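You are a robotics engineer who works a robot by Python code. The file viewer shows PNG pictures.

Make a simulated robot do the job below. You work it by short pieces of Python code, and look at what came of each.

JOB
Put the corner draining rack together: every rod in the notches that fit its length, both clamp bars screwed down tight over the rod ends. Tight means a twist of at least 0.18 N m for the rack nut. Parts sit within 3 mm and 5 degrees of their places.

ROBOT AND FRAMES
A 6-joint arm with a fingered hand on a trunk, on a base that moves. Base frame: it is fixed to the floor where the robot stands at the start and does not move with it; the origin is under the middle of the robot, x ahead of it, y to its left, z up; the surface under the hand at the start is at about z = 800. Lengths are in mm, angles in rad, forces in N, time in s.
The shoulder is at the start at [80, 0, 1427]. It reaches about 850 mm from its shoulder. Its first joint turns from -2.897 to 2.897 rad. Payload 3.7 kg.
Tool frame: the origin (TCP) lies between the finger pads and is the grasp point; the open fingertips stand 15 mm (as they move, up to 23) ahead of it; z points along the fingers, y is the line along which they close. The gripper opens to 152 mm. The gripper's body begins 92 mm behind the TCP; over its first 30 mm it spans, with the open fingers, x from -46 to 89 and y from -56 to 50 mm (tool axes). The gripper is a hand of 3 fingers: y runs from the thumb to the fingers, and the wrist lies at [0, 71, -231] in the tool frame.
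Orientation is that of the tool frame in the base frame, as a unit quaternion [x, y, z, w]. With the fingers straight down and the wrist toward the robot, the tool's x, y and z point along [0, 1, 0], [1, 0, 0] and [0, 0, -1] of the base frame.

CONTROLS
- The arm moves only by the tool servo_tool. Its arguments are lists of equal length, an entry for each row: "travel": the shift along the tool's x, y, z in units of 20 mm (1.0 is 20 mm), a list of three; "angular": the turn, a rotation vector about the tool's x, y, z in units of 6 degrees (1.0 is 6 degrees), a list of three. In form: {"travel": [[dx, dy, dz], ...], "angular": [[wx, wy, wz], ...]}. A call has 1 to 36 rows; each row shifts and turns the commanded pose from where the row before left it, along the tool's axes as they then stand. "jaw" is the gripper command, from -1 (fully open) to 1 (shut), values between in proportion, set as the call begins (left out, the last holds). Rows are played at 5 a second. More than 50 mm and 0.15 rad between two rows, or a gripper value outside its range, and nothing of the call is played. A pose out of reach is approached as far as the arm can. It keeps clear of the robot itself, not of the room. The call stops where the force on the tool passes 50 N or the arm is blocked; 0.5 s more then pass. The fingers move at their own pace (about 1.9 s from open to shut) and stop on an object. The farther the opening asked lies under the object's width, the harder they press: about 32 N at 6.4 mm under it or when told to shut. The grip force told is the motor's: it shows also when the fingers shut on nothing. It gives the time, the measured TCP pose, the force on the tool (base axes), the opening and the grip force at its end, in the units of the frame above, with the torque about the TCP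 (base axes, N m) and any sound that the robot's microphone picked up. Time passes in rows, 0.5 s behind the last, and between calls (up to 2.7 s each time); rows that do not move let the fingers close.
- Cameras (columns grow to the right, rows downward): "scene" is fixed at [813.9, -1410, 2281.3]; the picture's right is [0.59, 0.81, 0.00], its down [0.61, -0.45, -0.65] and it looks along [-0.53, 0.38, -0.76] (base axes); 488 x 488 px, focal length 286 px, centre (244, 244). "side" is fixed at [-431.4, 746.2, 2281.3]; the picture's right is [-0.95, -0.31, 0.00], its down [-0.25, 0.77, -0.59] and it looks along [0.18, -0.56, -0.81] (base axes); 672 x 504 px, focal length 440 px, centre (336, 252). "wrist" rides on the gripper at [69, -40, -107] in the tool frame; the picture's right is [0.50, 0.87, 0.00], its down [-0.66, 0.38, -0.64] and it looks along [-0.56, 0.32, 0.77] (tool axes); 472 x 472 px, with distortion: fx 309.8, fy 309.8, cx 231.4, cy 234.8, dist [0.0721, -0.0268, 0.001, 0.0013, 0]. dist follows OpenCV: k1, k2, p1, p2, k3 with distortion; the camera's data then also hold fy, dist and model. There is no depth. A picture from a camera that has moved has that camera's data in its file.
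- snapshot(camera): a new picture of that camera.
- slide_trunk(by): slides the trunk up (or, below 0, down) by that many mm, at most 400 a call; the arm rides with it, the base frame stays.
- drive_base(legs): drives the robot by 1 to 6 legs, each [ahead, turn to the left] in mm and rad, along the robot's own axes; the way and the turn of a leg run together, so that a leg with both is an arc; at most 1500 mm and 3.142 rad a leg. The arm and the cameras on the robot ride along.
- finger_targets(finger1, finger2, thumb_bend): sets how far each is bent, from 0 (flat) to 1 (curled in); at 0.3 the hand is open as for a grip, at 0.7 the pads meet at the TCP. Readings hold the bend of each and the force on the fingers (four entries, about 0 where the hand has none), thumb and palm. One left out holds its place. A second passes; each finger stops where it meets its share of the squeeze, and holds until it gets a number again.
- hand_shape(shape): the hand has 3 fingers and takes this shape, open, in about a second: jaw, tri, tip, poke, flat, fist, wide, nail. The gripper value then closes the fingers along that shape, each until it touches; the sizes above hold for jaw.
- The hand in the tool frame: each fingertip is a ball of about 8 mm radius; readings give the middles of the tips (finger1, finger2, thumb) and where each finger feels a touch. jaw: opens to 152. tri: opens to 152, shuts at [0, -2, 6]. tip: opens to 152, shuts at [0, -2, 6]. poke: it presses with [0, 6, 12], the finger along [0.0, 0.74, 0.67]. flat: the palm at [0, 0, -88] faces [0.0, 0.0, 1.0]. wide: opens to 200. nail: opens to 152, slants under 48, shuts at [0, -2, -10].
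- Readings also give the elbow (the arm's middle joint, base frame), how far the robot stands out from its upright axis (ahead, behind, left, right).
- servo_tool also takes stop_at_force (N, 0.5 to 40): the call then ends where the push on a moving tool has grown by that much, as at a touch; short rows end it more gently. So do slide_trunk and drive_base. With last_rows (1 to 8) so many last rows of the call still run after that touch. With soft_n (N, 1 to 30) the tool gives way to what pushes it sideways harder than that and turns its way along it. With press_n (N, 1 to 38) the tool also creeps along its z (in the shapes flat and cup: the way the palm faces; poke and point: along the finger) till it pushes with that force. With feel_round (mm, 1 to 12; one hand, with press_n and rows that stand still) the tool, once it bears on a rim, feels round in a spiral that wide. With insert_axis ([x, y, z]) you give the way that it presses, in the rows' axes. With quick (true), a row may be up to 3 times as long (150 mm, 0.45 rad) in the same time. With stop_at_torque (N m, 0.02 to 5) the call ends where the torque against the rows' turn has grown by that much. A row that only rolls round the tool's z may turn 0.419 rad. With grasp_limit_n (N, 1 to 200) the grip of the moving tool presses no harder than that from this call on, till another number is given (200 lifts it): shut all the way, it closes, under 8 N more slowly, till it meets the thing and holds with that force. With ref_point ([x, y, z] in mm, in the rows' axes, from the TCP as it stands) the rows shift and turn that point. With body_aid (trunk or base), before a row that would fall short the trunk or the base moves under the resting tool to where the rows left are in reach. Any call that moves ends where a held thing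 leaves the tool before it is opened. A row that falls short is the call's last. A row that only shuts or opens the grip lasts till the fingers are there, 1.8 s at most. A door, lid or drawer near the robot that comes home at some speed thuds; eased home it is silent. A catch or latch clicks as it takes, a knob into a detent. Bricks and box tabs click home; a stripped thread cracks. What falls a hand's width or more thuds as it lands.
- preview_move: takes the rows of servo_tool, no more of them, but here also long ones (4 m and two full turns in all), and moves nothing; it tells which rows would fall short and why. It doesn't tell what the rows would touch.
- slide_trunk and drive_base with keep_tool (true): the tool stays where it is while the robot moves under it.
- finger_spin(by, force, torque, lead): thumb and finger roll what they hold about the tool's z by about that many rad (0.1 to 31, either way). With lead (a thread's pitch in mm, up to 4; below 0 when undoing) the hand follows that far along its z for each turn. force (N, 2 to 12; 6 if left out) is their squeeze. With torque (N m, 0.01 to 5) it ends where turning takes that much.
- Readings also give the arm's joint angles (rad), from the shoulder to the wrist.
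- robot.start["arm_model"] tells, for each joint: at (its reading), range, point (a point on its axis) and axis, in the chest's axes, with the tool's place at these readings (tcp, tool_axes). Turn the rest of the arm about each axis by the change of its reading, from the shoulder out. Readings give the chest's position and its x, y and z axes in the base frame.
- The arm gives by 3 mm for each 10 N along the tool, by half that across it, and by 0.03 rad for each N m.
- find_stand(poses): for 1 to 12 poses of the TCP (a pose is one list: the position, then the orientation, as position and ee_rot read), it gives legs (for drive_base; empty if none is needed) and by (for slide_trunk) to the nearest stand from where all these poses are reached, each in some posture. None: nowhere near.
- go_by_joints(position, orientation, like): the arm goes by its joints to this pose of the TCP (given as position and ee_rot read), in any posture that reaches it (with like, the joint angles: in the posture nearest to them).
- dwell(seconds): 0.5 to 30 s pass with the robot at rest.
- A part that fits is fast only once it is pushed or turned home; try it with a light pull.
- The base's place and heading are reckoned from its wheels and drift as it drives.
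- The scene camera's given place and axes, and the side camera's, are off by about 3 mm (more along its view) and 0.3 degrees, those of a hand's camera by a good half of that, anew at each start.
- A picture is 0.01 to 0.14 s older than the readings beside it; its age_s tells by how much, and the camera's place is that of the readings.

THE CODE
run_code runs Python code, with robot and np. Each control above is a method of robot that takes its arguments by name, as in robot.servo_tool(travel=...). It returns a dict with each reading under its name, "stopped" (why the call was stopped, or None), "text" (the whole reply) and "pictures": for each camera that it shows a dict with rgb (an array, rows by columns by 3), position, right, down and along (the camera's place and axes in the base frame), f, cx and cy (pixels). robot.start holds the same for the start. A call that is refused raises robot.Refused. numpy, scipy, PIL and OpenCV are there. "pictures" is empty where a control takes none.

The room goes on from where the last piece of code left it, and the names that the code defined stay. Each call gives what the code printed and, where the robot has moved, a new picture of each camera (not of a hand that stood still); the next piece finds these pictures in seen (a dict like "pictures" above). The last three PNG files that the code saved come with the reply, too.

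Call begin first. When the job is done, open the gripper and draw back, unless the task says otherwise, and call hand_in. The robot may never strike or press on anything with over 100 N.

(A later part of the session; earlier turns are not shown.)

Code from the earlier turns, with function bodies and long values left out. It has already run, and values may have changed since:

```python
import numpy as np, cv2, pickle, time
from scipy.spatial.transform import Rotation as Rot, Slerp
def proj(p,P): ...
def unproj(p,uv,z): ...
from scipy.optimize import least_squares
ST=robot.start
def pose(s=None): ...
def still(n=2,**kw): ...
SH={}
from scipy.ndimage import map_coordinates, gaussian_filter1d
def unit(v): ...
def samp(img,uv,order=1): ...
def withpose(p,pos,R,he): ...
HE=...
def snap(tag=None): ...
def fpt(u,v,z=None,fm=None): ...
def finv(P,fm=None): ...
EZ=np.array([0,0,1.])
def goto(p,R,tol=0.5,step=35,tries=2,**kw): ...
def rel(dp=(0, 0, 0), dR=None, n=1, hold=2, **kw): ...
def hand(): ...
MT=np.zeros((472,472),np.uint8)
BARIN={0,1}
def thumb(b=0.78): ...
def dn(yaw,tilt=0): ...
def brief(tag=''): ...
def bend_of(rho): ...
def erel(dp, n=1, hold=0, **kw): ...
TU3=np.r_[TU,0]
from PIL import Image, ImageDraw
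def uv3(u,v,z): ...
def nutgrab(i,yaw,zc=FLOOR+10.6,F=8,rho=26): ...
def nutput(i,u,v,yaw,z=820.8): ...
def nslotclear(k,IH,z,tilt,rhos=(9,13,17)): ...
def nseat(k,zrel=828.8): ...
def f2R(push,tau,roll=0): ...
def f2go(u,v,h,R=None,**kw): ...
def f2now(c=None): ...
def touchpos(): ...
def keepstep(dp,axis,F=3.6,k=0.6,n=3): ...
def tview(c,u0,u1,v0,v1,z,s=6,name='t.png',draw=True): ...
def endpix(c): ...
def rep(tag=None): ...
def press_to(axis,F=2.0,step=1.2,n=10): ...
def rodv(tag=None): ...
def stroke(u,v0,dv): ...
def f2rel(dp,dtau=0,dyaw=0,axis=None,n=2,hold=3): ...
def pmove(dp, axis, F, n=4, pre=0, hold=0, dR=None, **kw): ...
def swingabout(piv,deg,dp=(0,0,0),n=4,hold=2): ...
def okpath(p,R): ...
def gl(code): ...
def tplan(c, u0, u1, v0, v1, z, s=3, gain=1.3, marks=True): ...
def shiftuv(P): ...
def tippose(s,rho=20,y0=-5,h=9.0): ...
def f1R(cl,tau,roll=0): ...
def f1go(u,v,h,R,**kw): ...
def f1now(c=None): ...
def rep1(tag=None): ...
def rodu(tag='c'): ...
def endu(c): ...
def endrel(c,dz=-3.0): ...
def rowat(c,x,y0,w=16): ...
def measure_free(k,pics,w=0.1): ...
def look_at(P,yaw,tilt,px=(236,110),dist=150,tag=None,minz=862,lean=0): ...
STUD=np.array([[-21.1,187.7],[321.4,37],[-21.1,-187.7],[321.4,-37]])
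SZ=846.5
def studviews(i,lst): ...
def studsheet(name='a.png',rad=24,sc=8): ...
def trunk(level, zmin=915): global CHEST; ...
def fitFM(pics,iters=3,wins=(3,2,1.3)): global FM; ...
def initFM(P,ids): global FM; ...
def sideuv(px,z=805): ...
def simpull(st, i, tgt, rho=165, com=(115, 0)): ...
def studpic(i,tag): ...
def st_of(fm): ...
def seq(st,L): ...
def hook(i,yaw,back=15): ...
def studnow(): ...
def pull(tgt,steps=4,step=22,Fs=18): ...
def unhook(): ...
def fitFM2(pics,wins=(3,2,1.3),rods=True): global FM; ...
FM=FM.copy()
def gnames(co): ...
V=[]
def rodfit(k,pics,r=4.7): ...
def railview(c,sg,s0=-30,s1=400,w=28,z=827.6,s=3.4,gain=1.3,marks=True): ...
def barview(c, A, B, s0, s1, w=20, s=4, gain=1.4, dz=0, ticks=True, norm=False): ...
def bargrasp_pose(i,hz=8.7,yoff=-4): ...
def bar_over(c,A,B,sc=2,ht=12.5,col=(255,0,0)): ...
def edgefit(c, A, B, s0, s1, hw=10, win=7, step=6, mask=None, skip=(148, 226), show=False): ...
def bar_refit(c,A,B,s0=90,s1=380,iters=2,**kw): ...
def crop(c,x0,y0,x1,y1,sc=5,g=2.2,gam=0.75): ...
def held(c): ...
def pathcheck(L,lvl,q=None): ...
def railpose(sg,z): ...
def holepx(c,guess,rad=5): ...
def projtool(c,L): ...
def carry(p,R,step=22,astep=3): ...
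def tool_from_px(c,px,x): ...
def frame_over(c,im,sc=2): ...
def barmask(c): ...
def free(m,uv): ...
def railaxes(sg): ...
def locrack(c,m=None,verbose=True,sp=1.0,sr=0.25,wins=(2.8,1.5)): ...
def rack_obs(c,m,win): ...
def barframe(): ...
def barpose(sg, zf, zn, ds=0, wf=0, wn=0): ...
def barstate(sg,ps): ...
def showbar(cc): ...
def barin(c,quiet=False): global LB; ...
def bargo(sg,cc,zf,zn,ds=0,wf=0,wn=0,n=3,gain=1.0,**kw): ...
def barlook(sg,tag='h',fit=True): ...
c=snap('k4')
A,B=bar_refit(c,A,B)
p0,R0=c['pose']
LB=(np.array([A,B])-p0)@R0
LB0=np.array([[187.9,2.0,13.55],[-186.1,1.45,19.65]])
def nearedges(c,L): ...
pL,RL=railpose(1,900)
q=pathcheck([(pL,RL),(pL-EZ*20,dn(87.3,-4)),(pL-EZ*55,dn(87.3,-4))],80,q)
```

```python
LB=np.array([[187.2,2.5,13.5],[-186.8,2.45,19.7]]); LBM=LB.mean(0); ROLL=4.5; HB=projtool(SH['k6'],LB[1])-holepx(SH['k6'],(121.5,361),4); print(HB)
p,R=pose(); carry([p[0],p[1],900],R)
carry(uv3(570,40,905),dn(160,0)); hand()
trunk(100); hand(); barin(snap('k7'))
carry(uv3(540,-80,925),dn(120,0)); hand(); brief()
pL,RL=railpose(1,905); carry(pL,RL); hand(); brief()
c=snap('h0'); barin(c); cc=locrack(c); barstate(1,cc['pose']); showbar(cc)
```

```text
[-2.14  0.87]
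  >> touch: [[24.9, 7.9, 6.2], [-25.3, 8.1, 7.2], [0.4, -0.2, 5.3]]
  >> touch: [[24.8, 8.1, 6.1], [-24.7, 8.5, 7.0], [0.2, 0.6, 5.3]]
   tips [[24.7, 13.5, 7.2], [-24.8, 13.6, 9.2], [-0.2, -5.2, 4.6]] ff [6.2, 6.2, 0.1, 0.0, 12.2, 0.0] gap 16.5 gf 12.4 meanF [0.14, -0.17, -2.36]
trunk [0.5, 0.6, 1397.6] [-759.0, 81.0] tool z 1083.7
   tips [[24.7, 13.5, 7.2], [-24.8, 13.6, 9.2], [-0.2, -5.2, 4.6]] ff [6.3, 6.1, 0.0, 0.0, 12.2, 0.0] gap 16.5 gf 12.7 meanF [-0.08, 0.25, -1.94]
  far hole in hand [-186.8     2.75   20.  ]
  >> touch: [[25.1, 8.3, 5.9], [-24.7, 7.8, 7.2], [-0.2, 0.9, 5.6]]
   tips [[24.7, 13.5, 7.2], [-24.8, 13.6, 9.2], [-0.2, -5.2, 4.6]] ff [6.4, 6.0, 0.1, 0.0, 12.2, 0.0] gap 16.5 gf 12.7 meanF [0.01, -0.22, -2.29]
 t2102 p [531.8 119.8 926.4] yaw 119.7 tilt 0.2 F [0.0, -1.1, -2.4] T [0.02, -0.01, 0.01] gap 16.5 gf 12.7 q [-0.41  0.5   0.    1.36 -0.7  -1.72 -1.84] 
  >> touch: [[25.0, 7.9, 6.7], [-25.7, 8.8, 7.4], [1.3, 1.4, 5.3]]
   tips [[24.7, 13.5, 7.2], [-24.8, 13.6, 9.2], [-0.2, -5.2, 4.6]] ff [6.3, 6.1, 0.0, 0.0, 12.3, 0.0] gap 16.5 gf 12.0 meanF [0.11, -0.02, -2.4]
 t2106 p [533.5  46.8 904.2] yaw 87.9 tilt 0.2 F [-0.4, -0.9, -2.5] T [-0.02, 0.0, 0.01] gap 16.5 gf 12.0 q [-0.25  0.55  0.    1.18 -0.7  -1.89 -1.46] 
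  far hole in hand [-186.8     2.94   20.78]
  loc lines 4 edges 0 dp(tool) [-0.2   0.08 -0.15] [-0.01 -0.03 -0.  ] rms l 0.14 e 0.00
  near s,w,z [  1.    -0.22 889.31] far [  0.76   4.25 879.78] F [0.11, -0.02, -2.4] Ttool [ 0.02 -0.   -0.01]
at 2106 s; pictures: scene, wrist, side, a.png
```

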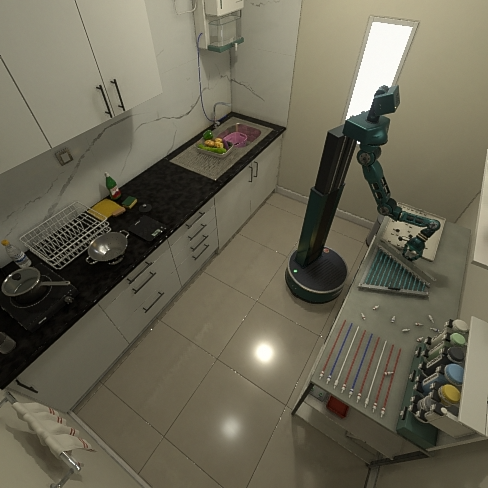

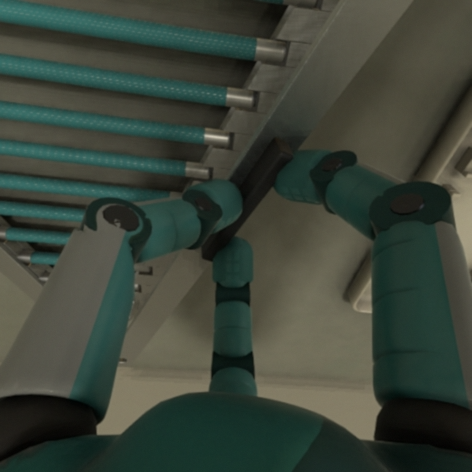

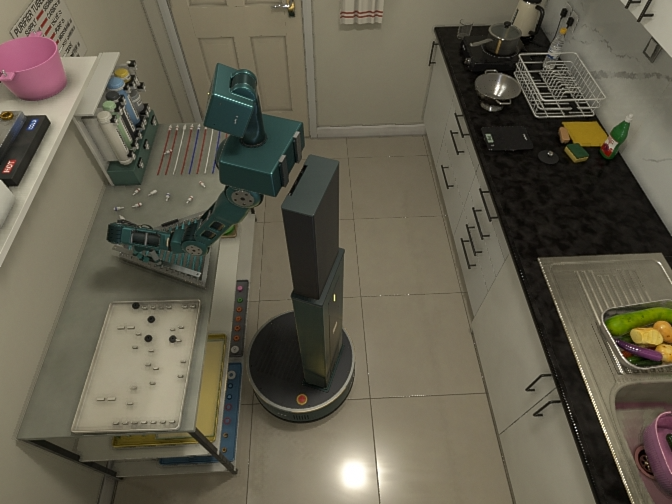

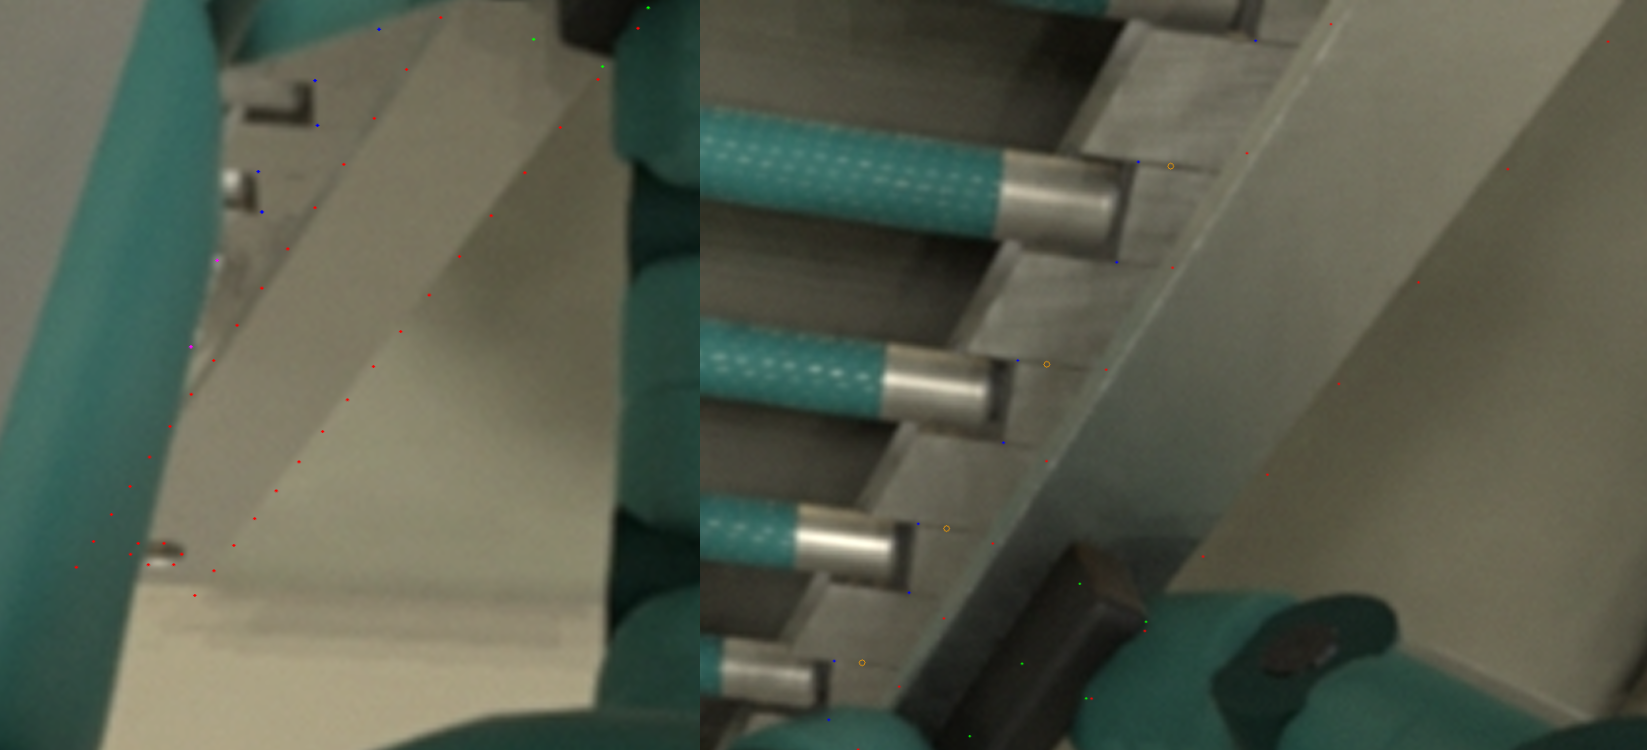

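```python
_ro2=rack_obs
def rack_obs(c,m,win):
    out=_ro2(c,m,win); G=c['rgb'].astype(float).mean(2); xs=np.arange(-win-1.5,win+1.51,.1); U=unit(fpt(1,0)-fpt(0,0)); Vv=np.cross(EZ,U)
    for sg in (1,):
        for k in range(13):
            H=FM[5]-k*FM[6]; Q=fpt(k*FM[4],sg*H); dv=Q-c['position']; dist=np.linalg.norm(dv)
            if dist>290 or dv@Vv*sg<0: continue
            uv=proj(c,fpt(k*FM[4]+np.arange(-3,3.1,.5)[:,None],sg*(H+xs[None,:])))
            if not np.isfinite(uv).all() or not free(m,uv[:,10:-10]).all(): continue
            g=samp(G,uv,3).mean(0); y=gaussian_filter1d(g,3,order=1,mode='nearest')[15:-15]*10; i=np.argmax(y)
            if 0<i<len(y)-1 and y[i]/g.mean()>0.08: out.append(('e',Q,Vv*sg,proj(c,fpt(k*FM[4],sg*(H+xs[15+i]))),0.3*dist/150))
    return out
LB=np.array([[187.2,2.4,13.4],[-186.8,2.7,19.85]]); LBM=LB.mean(0)
for c in V[:3]: locrack(c,MT)
cc=locrack(SH['h0']); barstate(1,cc['pose'])
p,R=barpose(1,866,878); carry(p,R,step=10); c=snap('h1'); cc=locrack(c); barstate(1,cc['pose']); c1=cc
p,R=barpose(1,855,867); carry(p,R,step=10); c=snap('h2'); cc=locrack(c); barstate(1,cc['pose']); showbar(cc)
```

```text
loc lines 13 edges 20 dp(tool) [ 0.45  0.42 -0.2 ] [-0.03  0.   -0.08] rms l 0.12 e 0.09
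  loc lines 17 edges 23 dp(tool) [-0.04 -0.02 -0.18] [ 0.07 -0.05 -0.01] rms l 0.19 e 0.13
  loc lines 13 edges 21 dp(tool) [-0.   -0.12 -0.55] [ 0.06 -0.05 -0.  ] rms l 0.11 e 0.17
  loc lines 5 edges 3 dp(tool) [-0.13  0.2  -0.15] [-0.02 -0.03 -0.02] rms l 0.13 e 0.08
  near s,w,z [  0.94   0.23 888.34] far [  0.71   4.19 880.71] F [0.11, -0.02, -2.4] Ttool [ 0.02 -0.   -0.01]
  >> touch: [[24.9, 8.4, 5.8], [-25.0, 8.5, 7.4], [0.5, 1.4, 4.7]]
  loc lines 3 edges 3 dp(tool) [-0.09 -0.29  0.07] [ 0.02 -0.01 -0.01] rms l 0.01 e 0.01
  near s,w,z [  0.37   1.02 875.96] far [  0.14   0.33 867.47] F [-0.45, 0.54, -2.85] Ttool [0.03 0.02 0.  ]
  >> touch: [[24.4, 7.7, 5.6], [-25.2, 8.9, 6.5], [0.2, 1.0, 5.0]]
few obs
  near s,w,z [ -0.24  -0.02 867.04] far [ -0.56  -0.66 855.12] F [-0.03, -0.03, -1.99] Ttool [-0.   -0.02 -0.01]
at 2110 s; pictures: scene, wrist, side, a.png
```

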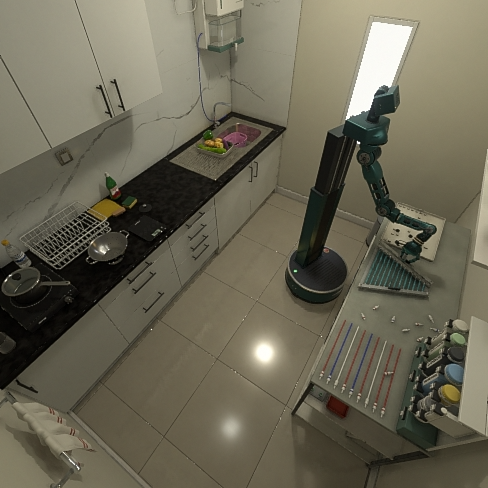

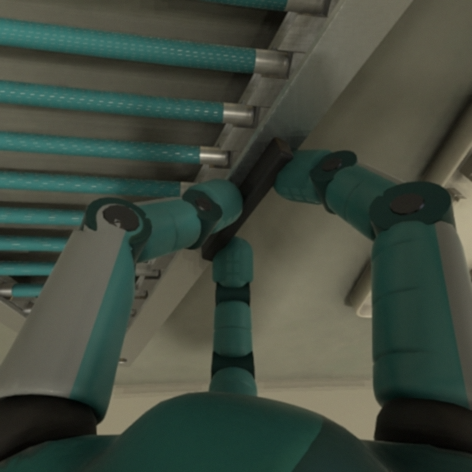

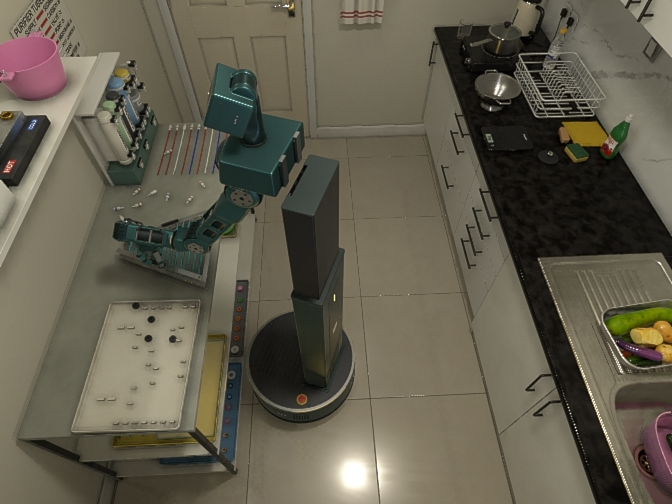

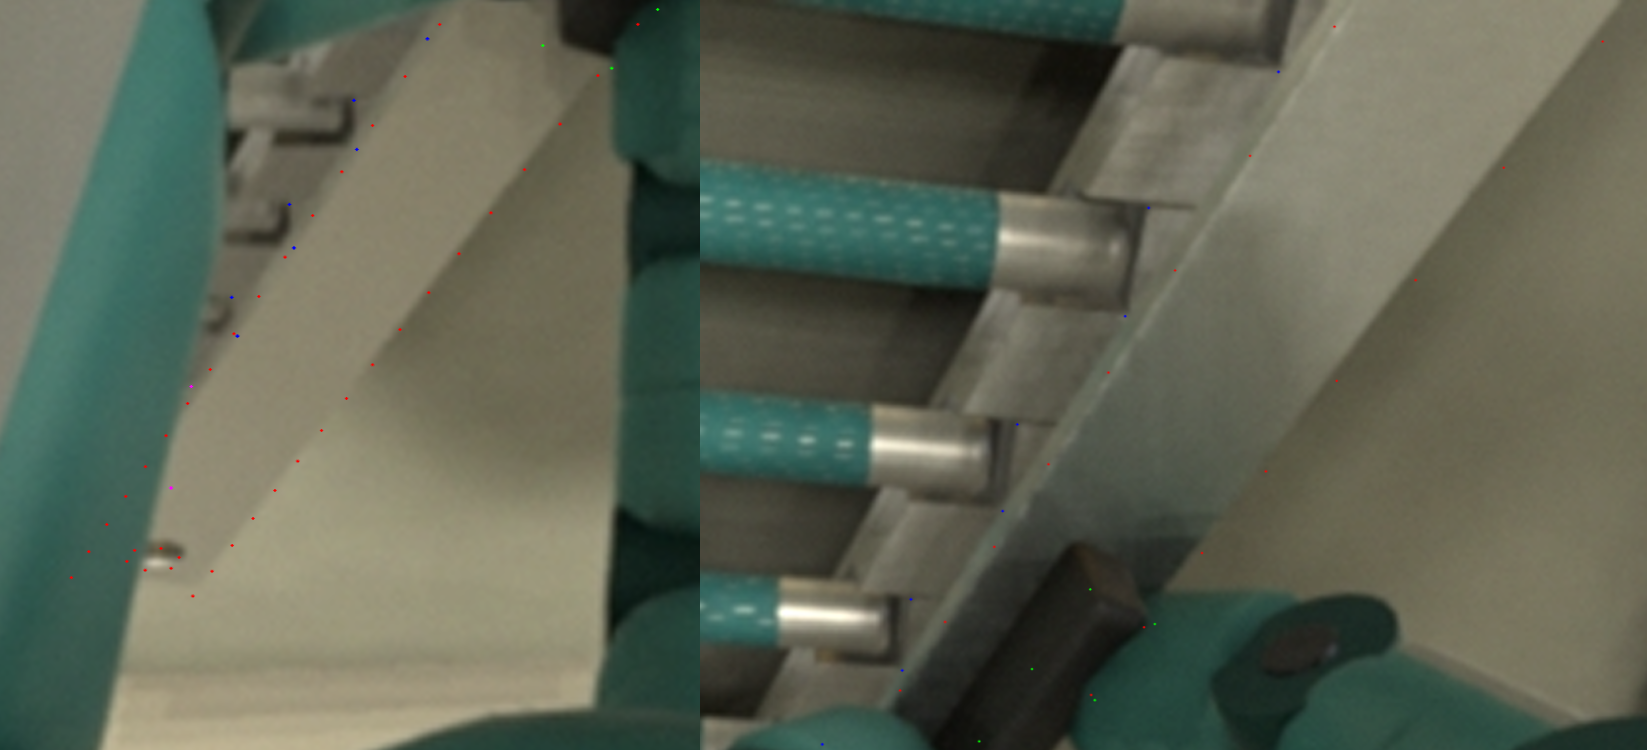

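```python
def rodmarks(c,m,sg=1,ks=range(2,12)):
    rgb=c['rgb'].astype(np.float32); T=(rgb[...,1]-rgb[...,0])/(rgb[...,1]+rgb[...,0]+20); out={}
    for k in ks:
        H=FM[5]-k*FM[6]; u=k*FM[4]
        vs=np.arange(H-24,H-9,.1); uv=proj(c,fpt(u+np.arange(-1.5,1.6,.5)[:,None],sg*vs[None,:],827.5))
        if np.isfinite(uv).all() and free(m,uv[:,25:-25]).all():
            g=samp(T,uv,1).mean(0); y=-gaussian_filter1d(g,5,order=1,mode='nearest')[25:-25]; i=np.argmax(y)
            if 0<i<len(y)-1 and y[i]>0.004: out[('v',k)]=(proj(c,fpt(u,sg*vs[25+i],827.5)),827.5)
        for j,v0 in enumerate((26,60)):
            us=np.arange(-11,11.01,.1); uv=proj(c,fpt(u+us[None,:],sg*(H-v0-np.arange(0,8,1.))[:,None],823.1))
            if np.isfinite(uv).all() and free(m,uv[:,25:-25]).all():
                g=samp(T,uv,1).mean(0); y=gaussian_filter1d(g,4,order=1,mode='nearest'); a=np.argmax(y[20:110])+20; b=np.argmin(y[110:-20])+110
                if y[a]>0.004 and y[b]<-0.004: out[('u',k,j)]=(proj(c,fpt(u+(us[a]+us[b])/2,sg*(H-v0-3.5),823.1)),823.1)
    return out
def markval(c,key,px,z): return finv(unproj(c,px,z))[1 if key[0]=='v' else 0]
REF={}
for t in ('h0','h1'):
    cc=locrack(SH[t]); mk=rodmarks(cc,barmask(cc))
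    for key,(px,z) in mk.items(): REF.setdefault(key,[]).append(markval(cc,key,px,z))
for key in sorted(REF): print(key,np.round(np.array(REF[key])-((FM[5]-key[1]*FM[6]) if key[0]=='v' else key[1]*FM[4]),2))
def locmarks(c,verbose=True):
    p,R=c['pose']; mk=lambda x:(p+x[:3],Rot.from_rotvec(np.radians(x[3:])).as_matrix()@R); O=[(k,v) for k,v in rodmarks(c,barmask(c)).items() if k in REF]
    def res(x):
        cc=withpose(c,*mk(x),HE); return np.array([markval(cc,k,*v)-np.mean(REF[k]) for k,v in O])
    r=least_squares(lambda x:np.r_[res(x)/0.25,x[:3]/[.7,.7,.4],x[3:]/0.12],np.zeros(6),loss='soft_l1'); dp=r.x
    cc=withpose(c,*mk(dp),HE); cc['pose']=mk(dp); cc['obs']=[(0,0,0,v[0]) for k,v in O]
    if verbose: print('  marks',len(O),'dp(tool)',(R.T@dp[:3]).round(2),(R.T@dp[3:]).round(2),'rms %.2f'%np.sqrt(np.mean(res(dp)**2)))
    return cc
def barlook(sg,tag='h'):
    cc=locmarks(snap(tag)); return cc,barstate(sg,cc['pose'])
cc,o=barlook(1); showbar(cc)
```

```text
loc lines 5 edges 3 dp(tool) [-0.13  0.2  -0.15] [-0.02 -0.03 -0.02] rms l 0.13 e 0.08
  loc lines 3 edges 3 dp(tool) [-0.09 -0.29  0.07] [ 0.02 -0.01 -0.01] rms l 0.01 e 0.01
('u', 4, 0) [1.  0.9]
('u', 4, 1) [0.8  0.75]
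('u', 5, 0) [1.1  0.85]
('u', 5, 1) [0.75 0.55]
('u', 6, 0) [0.85 0.7 ]
('u', 6, 1) [0.7  0.55]
('u', 7, 0) [0.4]
('u', 7, 1) [ 0.05 -0.25]
('v', 4) [-17.3 -17.2]
('v', 5) [-18.9 -18.8]
('v', 6) [-18.9 -18.9]
  marks 9 dp(tool) [-0.46  0.21 -0.28] [ 0.   -0.02 -0.  ] rms 0.10
  near s,w,z [  0.23   0.17 867.26] far [ -0.09  -0.47 855.48] F [-0.03, -0.03, -1.99] Ttool [-0.   -0.02 -0.01]
at 2110 s; pictures: a.png
```

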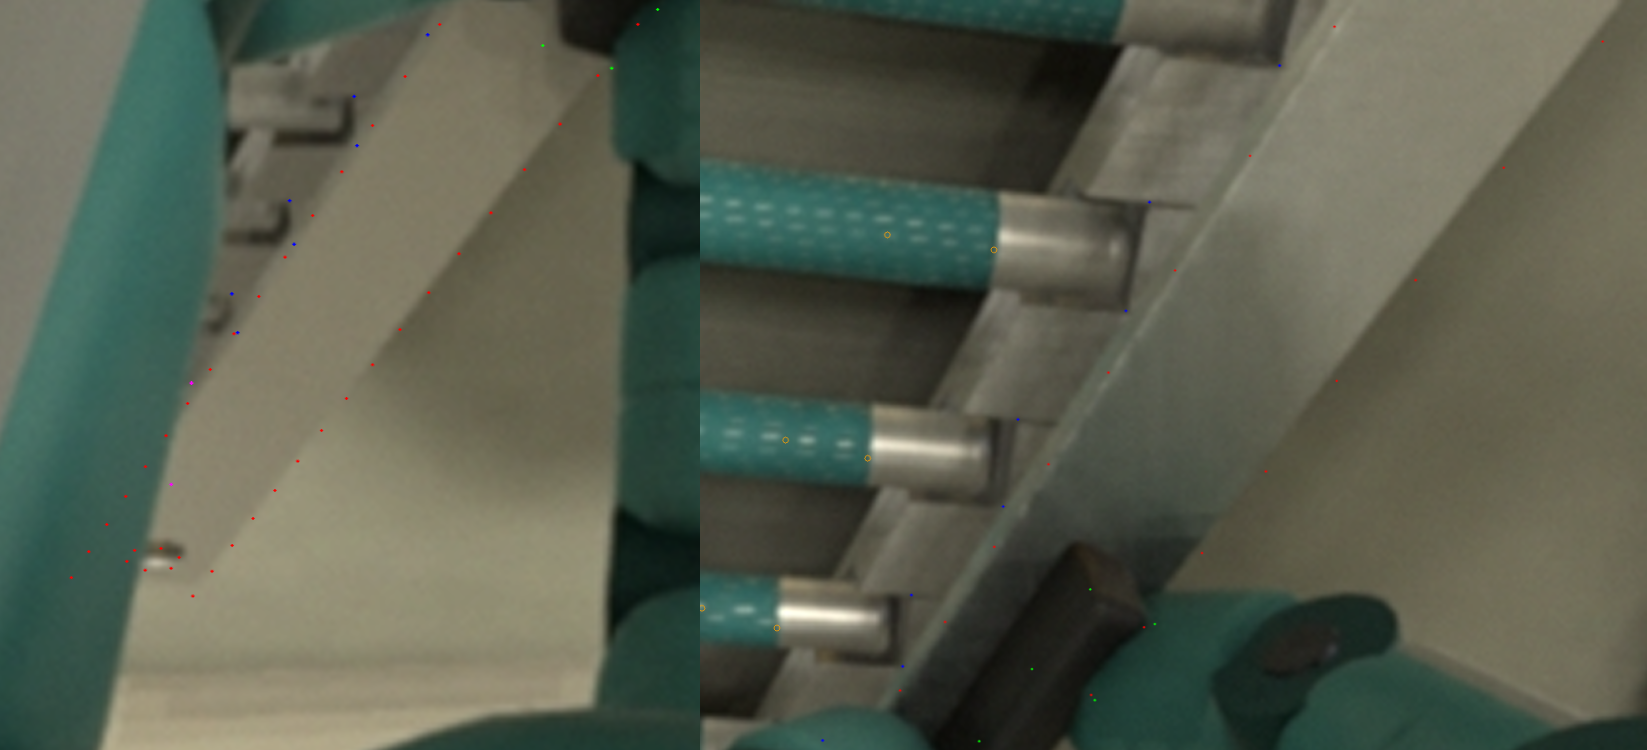

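```python
HP0=holepx(SH['h'],(122,360),4); print(HP0)
def farshift(): d=holepx(SH['h'],HP0,4)-HP0; print('  far hole shift px',d.round(2)); return d
for zf in (851,848.5,846,843.5,841):
    bargo(1,cc,zf,zf+12,wf=0.3,wn=0.2,gain=0.85); cc,o=barlook(1); d=farshift()
    if d[1]>1.2 or ST['mean force'][2]>-1.5: break
showbar(cc)
```

```text
[123.   359.51]
  >> touch: [[24.7, 8.0, 6.3], [-24.7, 8.7, 6.9], [-0.1, 0.9, 4.1]]
  marks 9 dp(tool) [ 0.33 -0.39  0.19] [-0.01  0.01  0.01] rms 0.10
  near s,w,z [ -0.27  -0.73 865.67] far [ -0.66  -1.42 851.99] F [-0.13, 0.18, -2.25] Ttool [-0.02  0.   -0.02]
  far hole shift px [ 0.   -0.02]
  >> touch: [[25.6, 8.3, 6.1], [-25.5, 9.4, 7.3], [0.1, 0.8, 5.4]]
  marks 9 dp(tool) [-0.27 -0.37 -0.1 ] [-0.   -0.01  0.01] rms 0.12
  near s,w,z [  0.52   1.4  860.64] far [  0.13   0.42 846.92] F [0.13, -0.26, -2.4] Ttool [0.01 0.01 0.01]
  far hole shift px [-0.01 -0.01]
  >> touch: [[25.4, 8.0, 7.1], [-25.5, 8.7, 6.6], [0.3, 1.0, 5.1]]
  marks 9 dp(tool) [-0.35 -0.26 -0.02] [-0.   -0.01  0.  ] rms 0.09
  near s,w,z [  0.17   0.56 858.15] far [ -0.16  -0.57 846.  ] F [-0.09, -0.1, -2.55] Ttool [-0.   -0.01 -0.01]
  far hole shift px [0.61 0.38]
  >> touch: [[25.5, 8.8, 5.5], [-25.1, 8.2, 6.1], [0.1, 0.8, 5.3]]
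  marks 9 dp(tool) [-0.21 -0.12  0.16] [-0.01  0.01  0.01] rms 0.11
  near s,w,z [ -0.14  -0.14 856.94] far [ -0.46   1.26 845.06] F [-0.22, -0.35, -2.48] Ttool [-0.   -0.    0.01]
  far hole shift px [-0.07  0.59]
  >> touch: [[24.7, 7.1, 6.8], [-25.5, 8.2, 6.9], [0.1, 1.1, 4.6]]
  marks 7 dp(tool) [-0.63  0.24 -0.02] [-0.01 -0.    0.03] rms 0.11
  near s,w,z [  0.2   -0.37 853.98] far [ -0.13   1.23 842.  ] F [-0.16, -0.43, -2.57] Ttool [0.01 0.01 0.07]
  far hole shift px [0.67 0.24]
at 2117 s; pictures: scene, wrist, side, a.png
```

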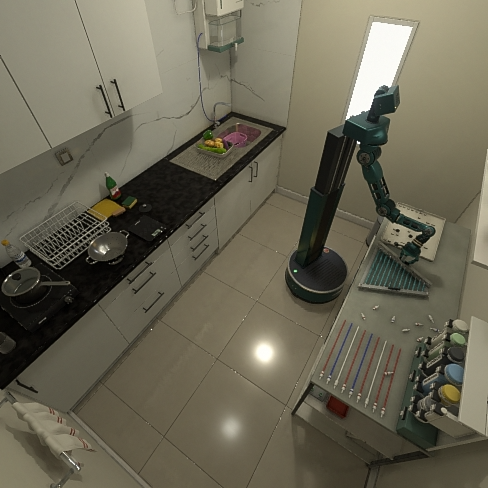

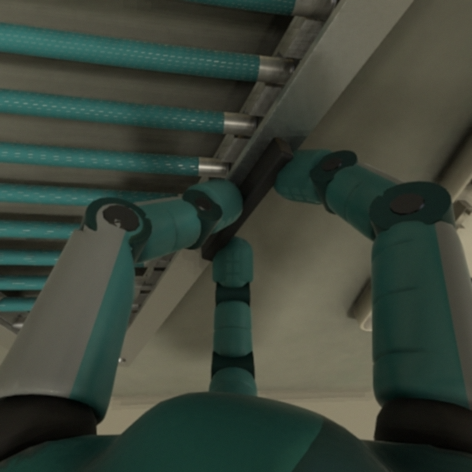

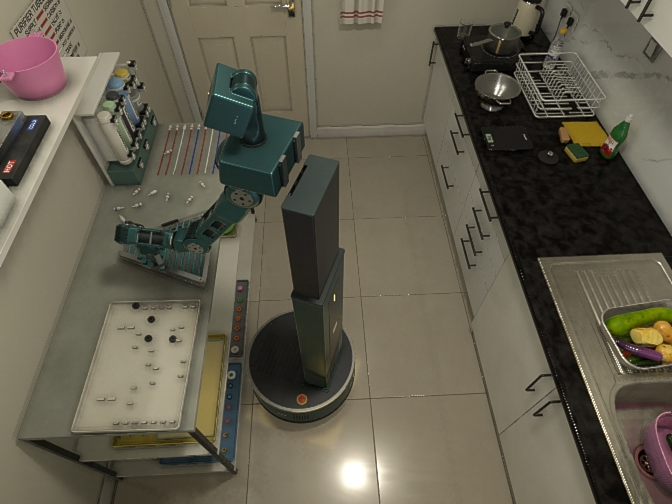

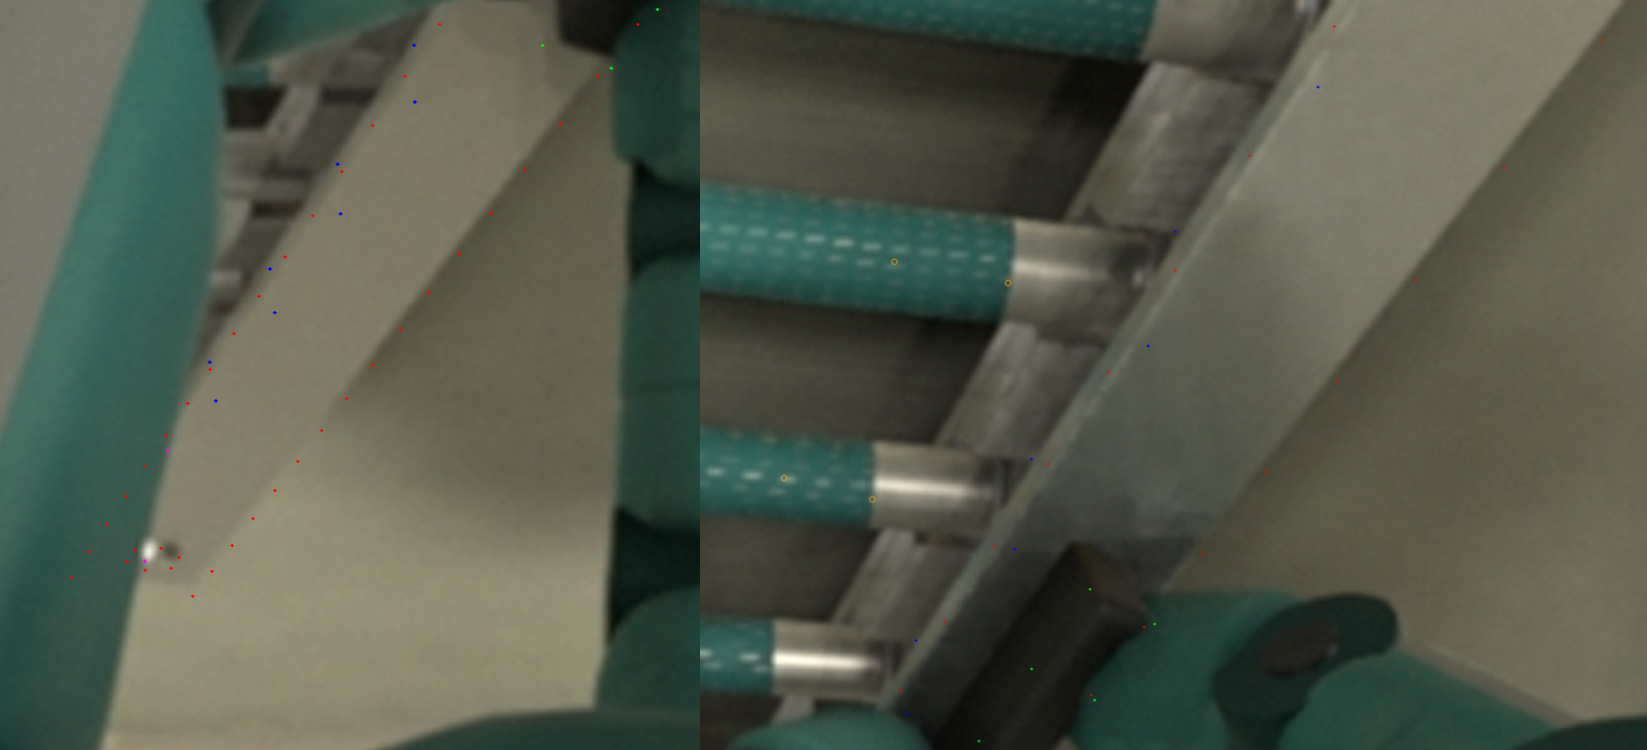

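```python
for zf,zn in ((840,850.5),(839.5,848),(839,845.5),(838,842.5),(836,838)):
    bargo(1,cc,zf,zn,wf=0.1,wn=0.2,gain=0.85); cc,o=barlook(1)
    if ST['mean force'][2]>-1.6 or abs((cc['pose'][1].T@ST['ft_torque'])[1])>0.09: break
showbar(cc)
```

```text
>> touch: [[25.0, 8.6, 6.2], [-24.8, 8.6, 7.0], [0.1, 1.7, 5.7]]
  marks 7 dp(tool) [-0.02  0.29 -0.02] [-0.01  0.01  0.03] rms 0.10
  near s,w,z [  0.44   0.74 849.57] far [  0.16  -1.11 839.36] F [0.32, -0.04, -2.64] Ttool [ 0.02 -0.01 -0.01]
  >> touch: [[24.4, 7.9, 6.5], [-24.7, 8.3, 7.6], [0.4, 1.2, 4.8]]
  marks 7 dp(tool) [-0.99 -0.15 -0.02] [-0.01 -0.01  0.01] rms 0.14
  near s,w,z [  0.1   -0.2  848.64] far [ -0.12   1.51 840.55] F [-0.16, 0.0, -2.42] Ttool [0.01 0.01 0.01]
  >> touch: [[25.3, 8.8, 6.0], [-25.2, 7.8, 6.9], [-0.5, 0.6, 5.1]]
  marks 7 dp(tool) [-0.43 -0.19 -0.03] [-0.01 -0.    0.02] rms 0.11
  near s,w,z [ -0.15  -0.88 845.82] far [ -0.33   0.19 839.86] F [0.01, 0.6, -2.19] Ttool [0.   0.01 0.03]
  >> touch: [[25.2, 8.2, 5.4], [-25.1, 9.3, 7.1], [0.7, 0.4, 5.4]]
  marks 7 dp(tool) [-0.51 -0.66  0.03] [-0.01 -0.    0.01] rms 0.10
  near s,w,z [  0.22   0.79 842.71] far [  0.04  -0.92 836.66] F [0.1, -0.03, -2.3] Ttool [-0.   -0.01  0.01]
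  >> touch: [[25.5, 8.0, 5.8], [-25.2, 8.7, 6.9], [0.4, 1.5, 5.3]]
  marks 7 dp(tool) [-0.39 -0.03 -0.1 ] [ 0.   -0.01 -0.  ] rms 0.10
  near s,w,z [ -0.38   1.15 838.4 ] far [ -0.53  -0.97 836.37] F [-0.25, -0.05, -2.61] Ttool [ 0.03 -0.02 -0.02]
at 2123 s; pictures: scene, wrist, side, a.png
```

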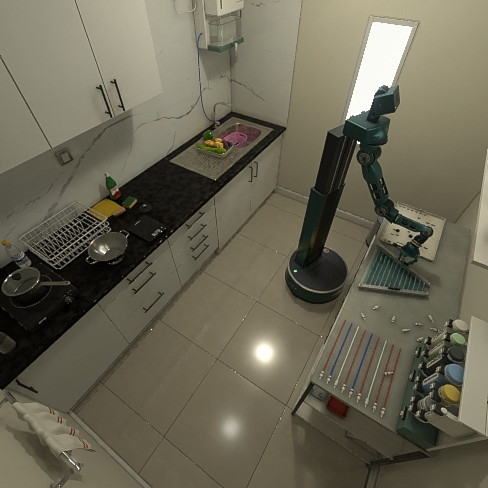

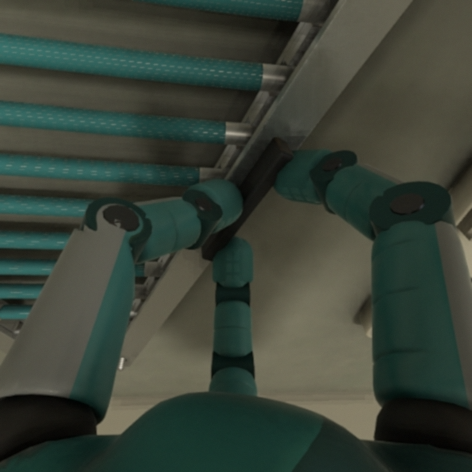

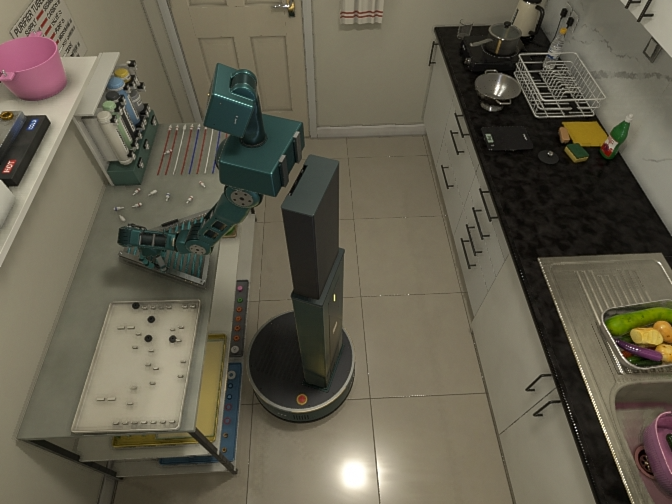

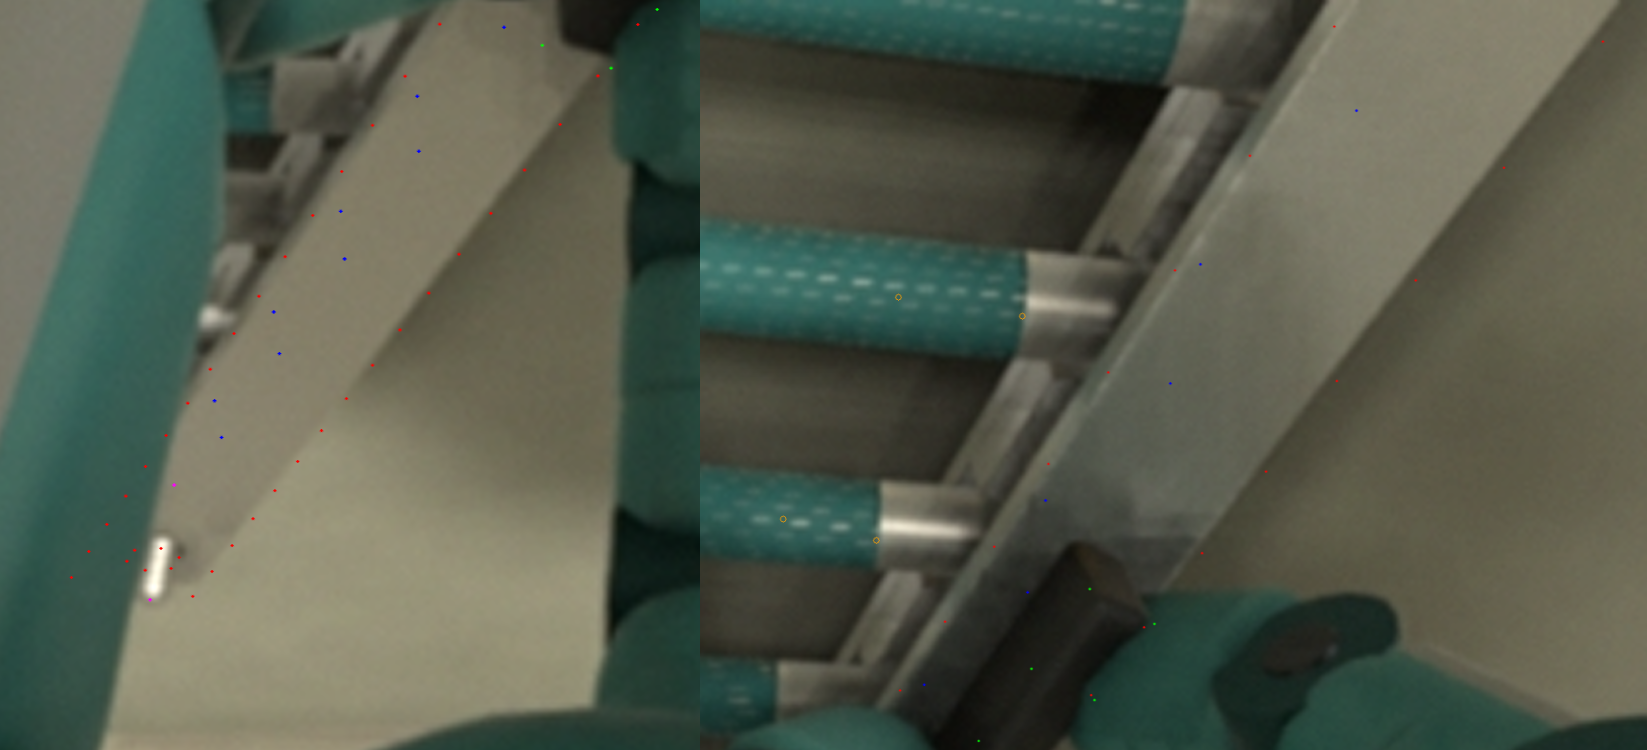

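```python
for zf,zn in ((833.5,834),(831,831),(829.5,829.5),(828.2,828.2),(827.2,827.2),(826.5,826.5)):
    bargo(1,cc,zf,zn,wf=0.1,wn=0.1,gain=0.85); cc,o=barlook(1)
    if ST['mean force'][2]>-0.8: break
hand(); showbar(cc)
if ST['mean force'][2]>-0.8 and o[:,2].max()<831:
    thumb(bend_of(13)); thumb(bend_of(19)); hand()
    R=pose()[1]; erel(R[:,1]*2+EZ*1.5,n=1,hold=1); erel(EZ*15,n=3,hold=0); erel(EZ*40,n=2,hold=1); BARIN.discard(1); brief()
```

```text
>> touch: [[25.1, 8.1, 6.1], [-24.9, 9.3, 7.2], [0.0, 1.3, 5.1]]
  marks 7 dp(tool) [-0.17 -0.08 -0.09] [ 0.   -0.01 -0.  ] rms 0.13
  near s,w,z [  0.46   0.16 835.3 ] far [  0.32   1.12 833.72] F [0.14, -0.19, -2.84] Ttool [ 0.03 -0.01 -0.01]
  >> touch: [[25.5, 8.8, 6.4], [-24.8, 8.1, 7.1], [-0.5, 0.6, 4.9]]
  marks 7 dp(tool) [-0.5  -0.2  -0.12] [ 0.   -0.01  0.01] rms 0.09
  near s,w,z [  0.19  -0.57 833.3 ] far [  0.05   0.26 831.13] F [-0.07, 0.22, -2.69] Ttool [0.01 0.01 0.04]
  >> touch: [[24.5, 8.0, 5.1], [-25.2, 9.7, 7.5], [0.4, 0.9, 4.9]]
  marks 5 dp(tool) [-0.68  0.25 -0.21] [ 0.01 -0.01 -0.01] rms 0.14
  near s,w,z [  0.22   0.36 828.33] far [  0.08   0.99 830.47] F [0.04, 0.2, -2.47] Ttool [ 0.01 -0.    0.02]
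  >> touch: [[24.6, 7.7, 6.2], [-25.2, 8.6, 6.7], [-0.2, 1.0, 4.9]]
  marks 5 dp(tool) [-0.22  0.1  -0.06] [-0.   -0.    0.01] rms 0.09
  near s,w,z [  0.01  -0.67 828.63] far [ -0.12  -0.2  829.61] F [0.33, 0.31, -0.64] Ttool [-0.03 -0.01  0.03]
   tips [[24.7, 13.5, 7.2], [-25.4, 14.7, 8.0], [-0.2, -5.2, 4.6]] ff [6.8, 6.1, 0.0, 0.0, 12.2, 0.0] gap 16.7 gf 12.0 meanF [0.33, 0.31, -0.64]
  >> touch: [[23.8, 7.0, 10.3], [-22.1, 5.8, 7.2], -]
  >> touch: [[22.1, 5.9, 7.5], [-21.9, 6.4, 6.6], -]
   tips [[22.0, 13.3, 7.2], [-22.8, 12.2, 7.4], [-0.1, -20.5, 6.2]] ff [2.2, 1.5, 0.0, 0.0, 0.1, 0.0] gap 24.2 gf 1.8 meanF [-0.09, 1.87, 0.57]
  >> touch: [[23.7, 5.3, 5.8], -, -] | stopped in row 2: the held thing left the tool; the commanded pose is 
 t2135 p [532.3  46.4 904.3] yaw 87.4 tilt 4.4 F [-0.7, -0.6, 0.1] T [-0.01, -0.01, -0.02] gap 26.0 gf 0.1 q [-0.22  0.51  0.    1.28 -0.64 -1.89 -1.48]
at 2135 s; pictures: scene, wrist, side, a.png
```

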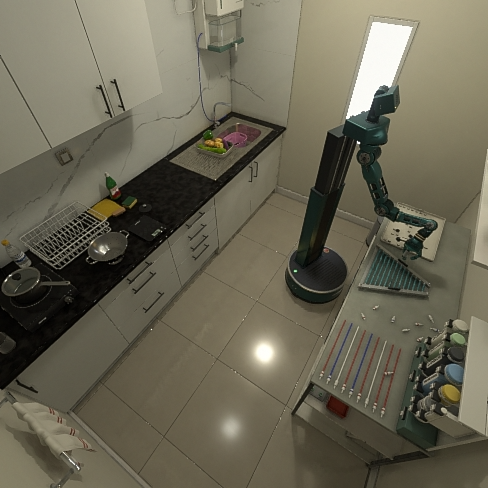

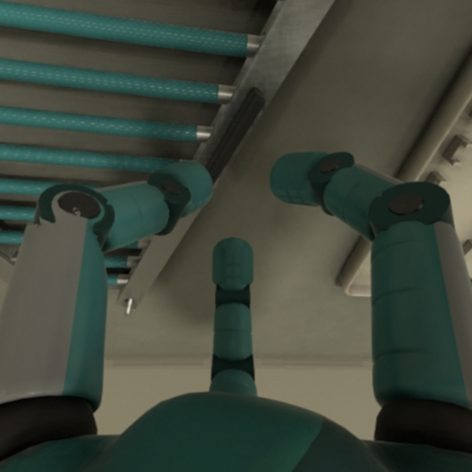

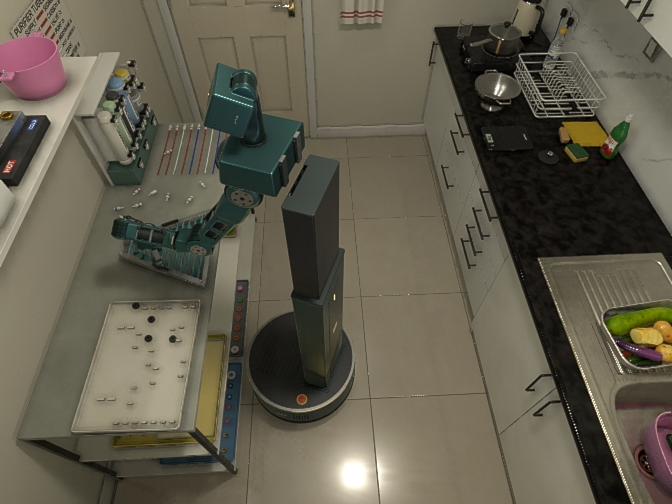

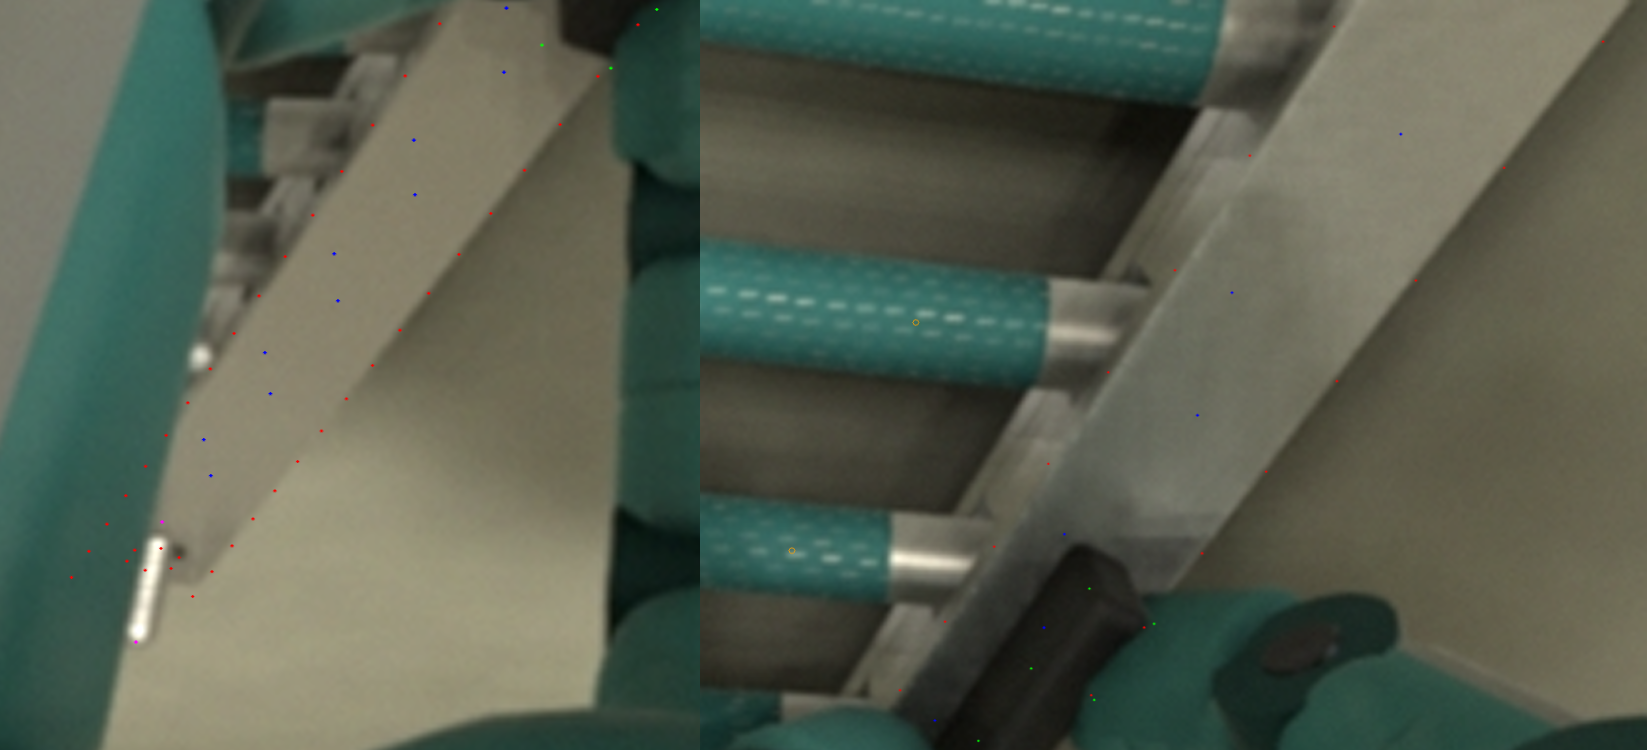

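```python
still(8,jaw=-1); hand()
SV={0:[],1:[],2:[],3:[]}
def sview(i,yaw,px,tilt=5,dist=135,lean=0):
    c=look_at(fpt(*STUD[i],840),yaw,tilt,px=px,dist=dist,minz=868,lean=lean)
    if c is not None: SV[i].append(c); brief()
def studcrop(c,i,rad=34,sc=5,marks=True):
    px=proj(c,fpt(*STUD[i],840)); x,y=int(px[0]),int(px[1]); x=min(max(x,rad),471-rad); y=min(max(y,rad),471-rad)
    sub=c['rgb'][y-rad:y+rad,x-rad:x+rad].astype(float); lo,hi=np.percentile(sub,[1,99.7]); im=cv2.resize(np.clip((sub-lo)/(hi-lo)*255,0,255).astype(np.uint8),None,fx=sc,fy=sc,interpolation=cv2.INTER_CUBIC)
    if marks:
        a=np.linspace(0,2*np.pi,9)[:-1]
        for z,r_,cl in ((832.3,4.15,(0,0,255)),(SZ,3,(255,0,0))):
            for w in proj(c,fpt(STUD[i,0]+r_*np.cos(a),STUD[i,1]+r_*np.sin(a),z)): cv2.circle(im,(int(((w[0]-x+rad+.5)*sc-.5)*16),int(((w[1]-y+rad+.5)*sc-.5)*16)),18,cl,-1,cv2.LINE_AA,4)
    return im
p,R=pose(); goto(uv3(450,-120,915),dn(130,5),tries=1)
sview(0,160,(236,60)); sview(0,160,(300,230)); sview(0,125,(236,230))
Image.fromarray(np.hstack([studcrop(c,0) for c in SV[0]])).save('a.png')
```

```text
tips [[72.9, 41.7, 5.9], [-74.3, 41.9, 6.6], [0.2, -84.0, 6.0]] ff [0.1, 0.0, 0.1, 0.0, 0.1, 0.0] gap 151.1 gf 0.0 meanF [-0.11, -0.18, 0.04]
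 t2142 p [337.6 105.5 888.2] yaw 160.0 tilt 5.0 F [0.3, 0.4, 0.1] T [0.0, 0.01, 0.01] gap 151.1 gf 0.0 q [-0.67 -0.21  0.    2.13 -0.65 -1.46 -2.2 ] 
 t2143 p [392.2  22.7 886.2] yaw 160.0 tilt 5.0 F [0.1, -0.2, 0.2] T [-0.03, 0.01, 0.01] gap 151.1 gf 0.0 q [-0.23 -0.18  0.    2.09 -0.42 -1.25 -2.56] 
 t2144 p [329.3  18.5 885.5] yaw 125.2 tilt 5.3 F [0.8, 0.5, -0.5] T [-0.01, 0.04, 0.0] gap 151.1 gf 0.0 q [-0.44 -0.23  0.    2.13 -0.78 -1.68 -1.92]
at 2145 s; pictures: scene, wrist, side, a.png
```

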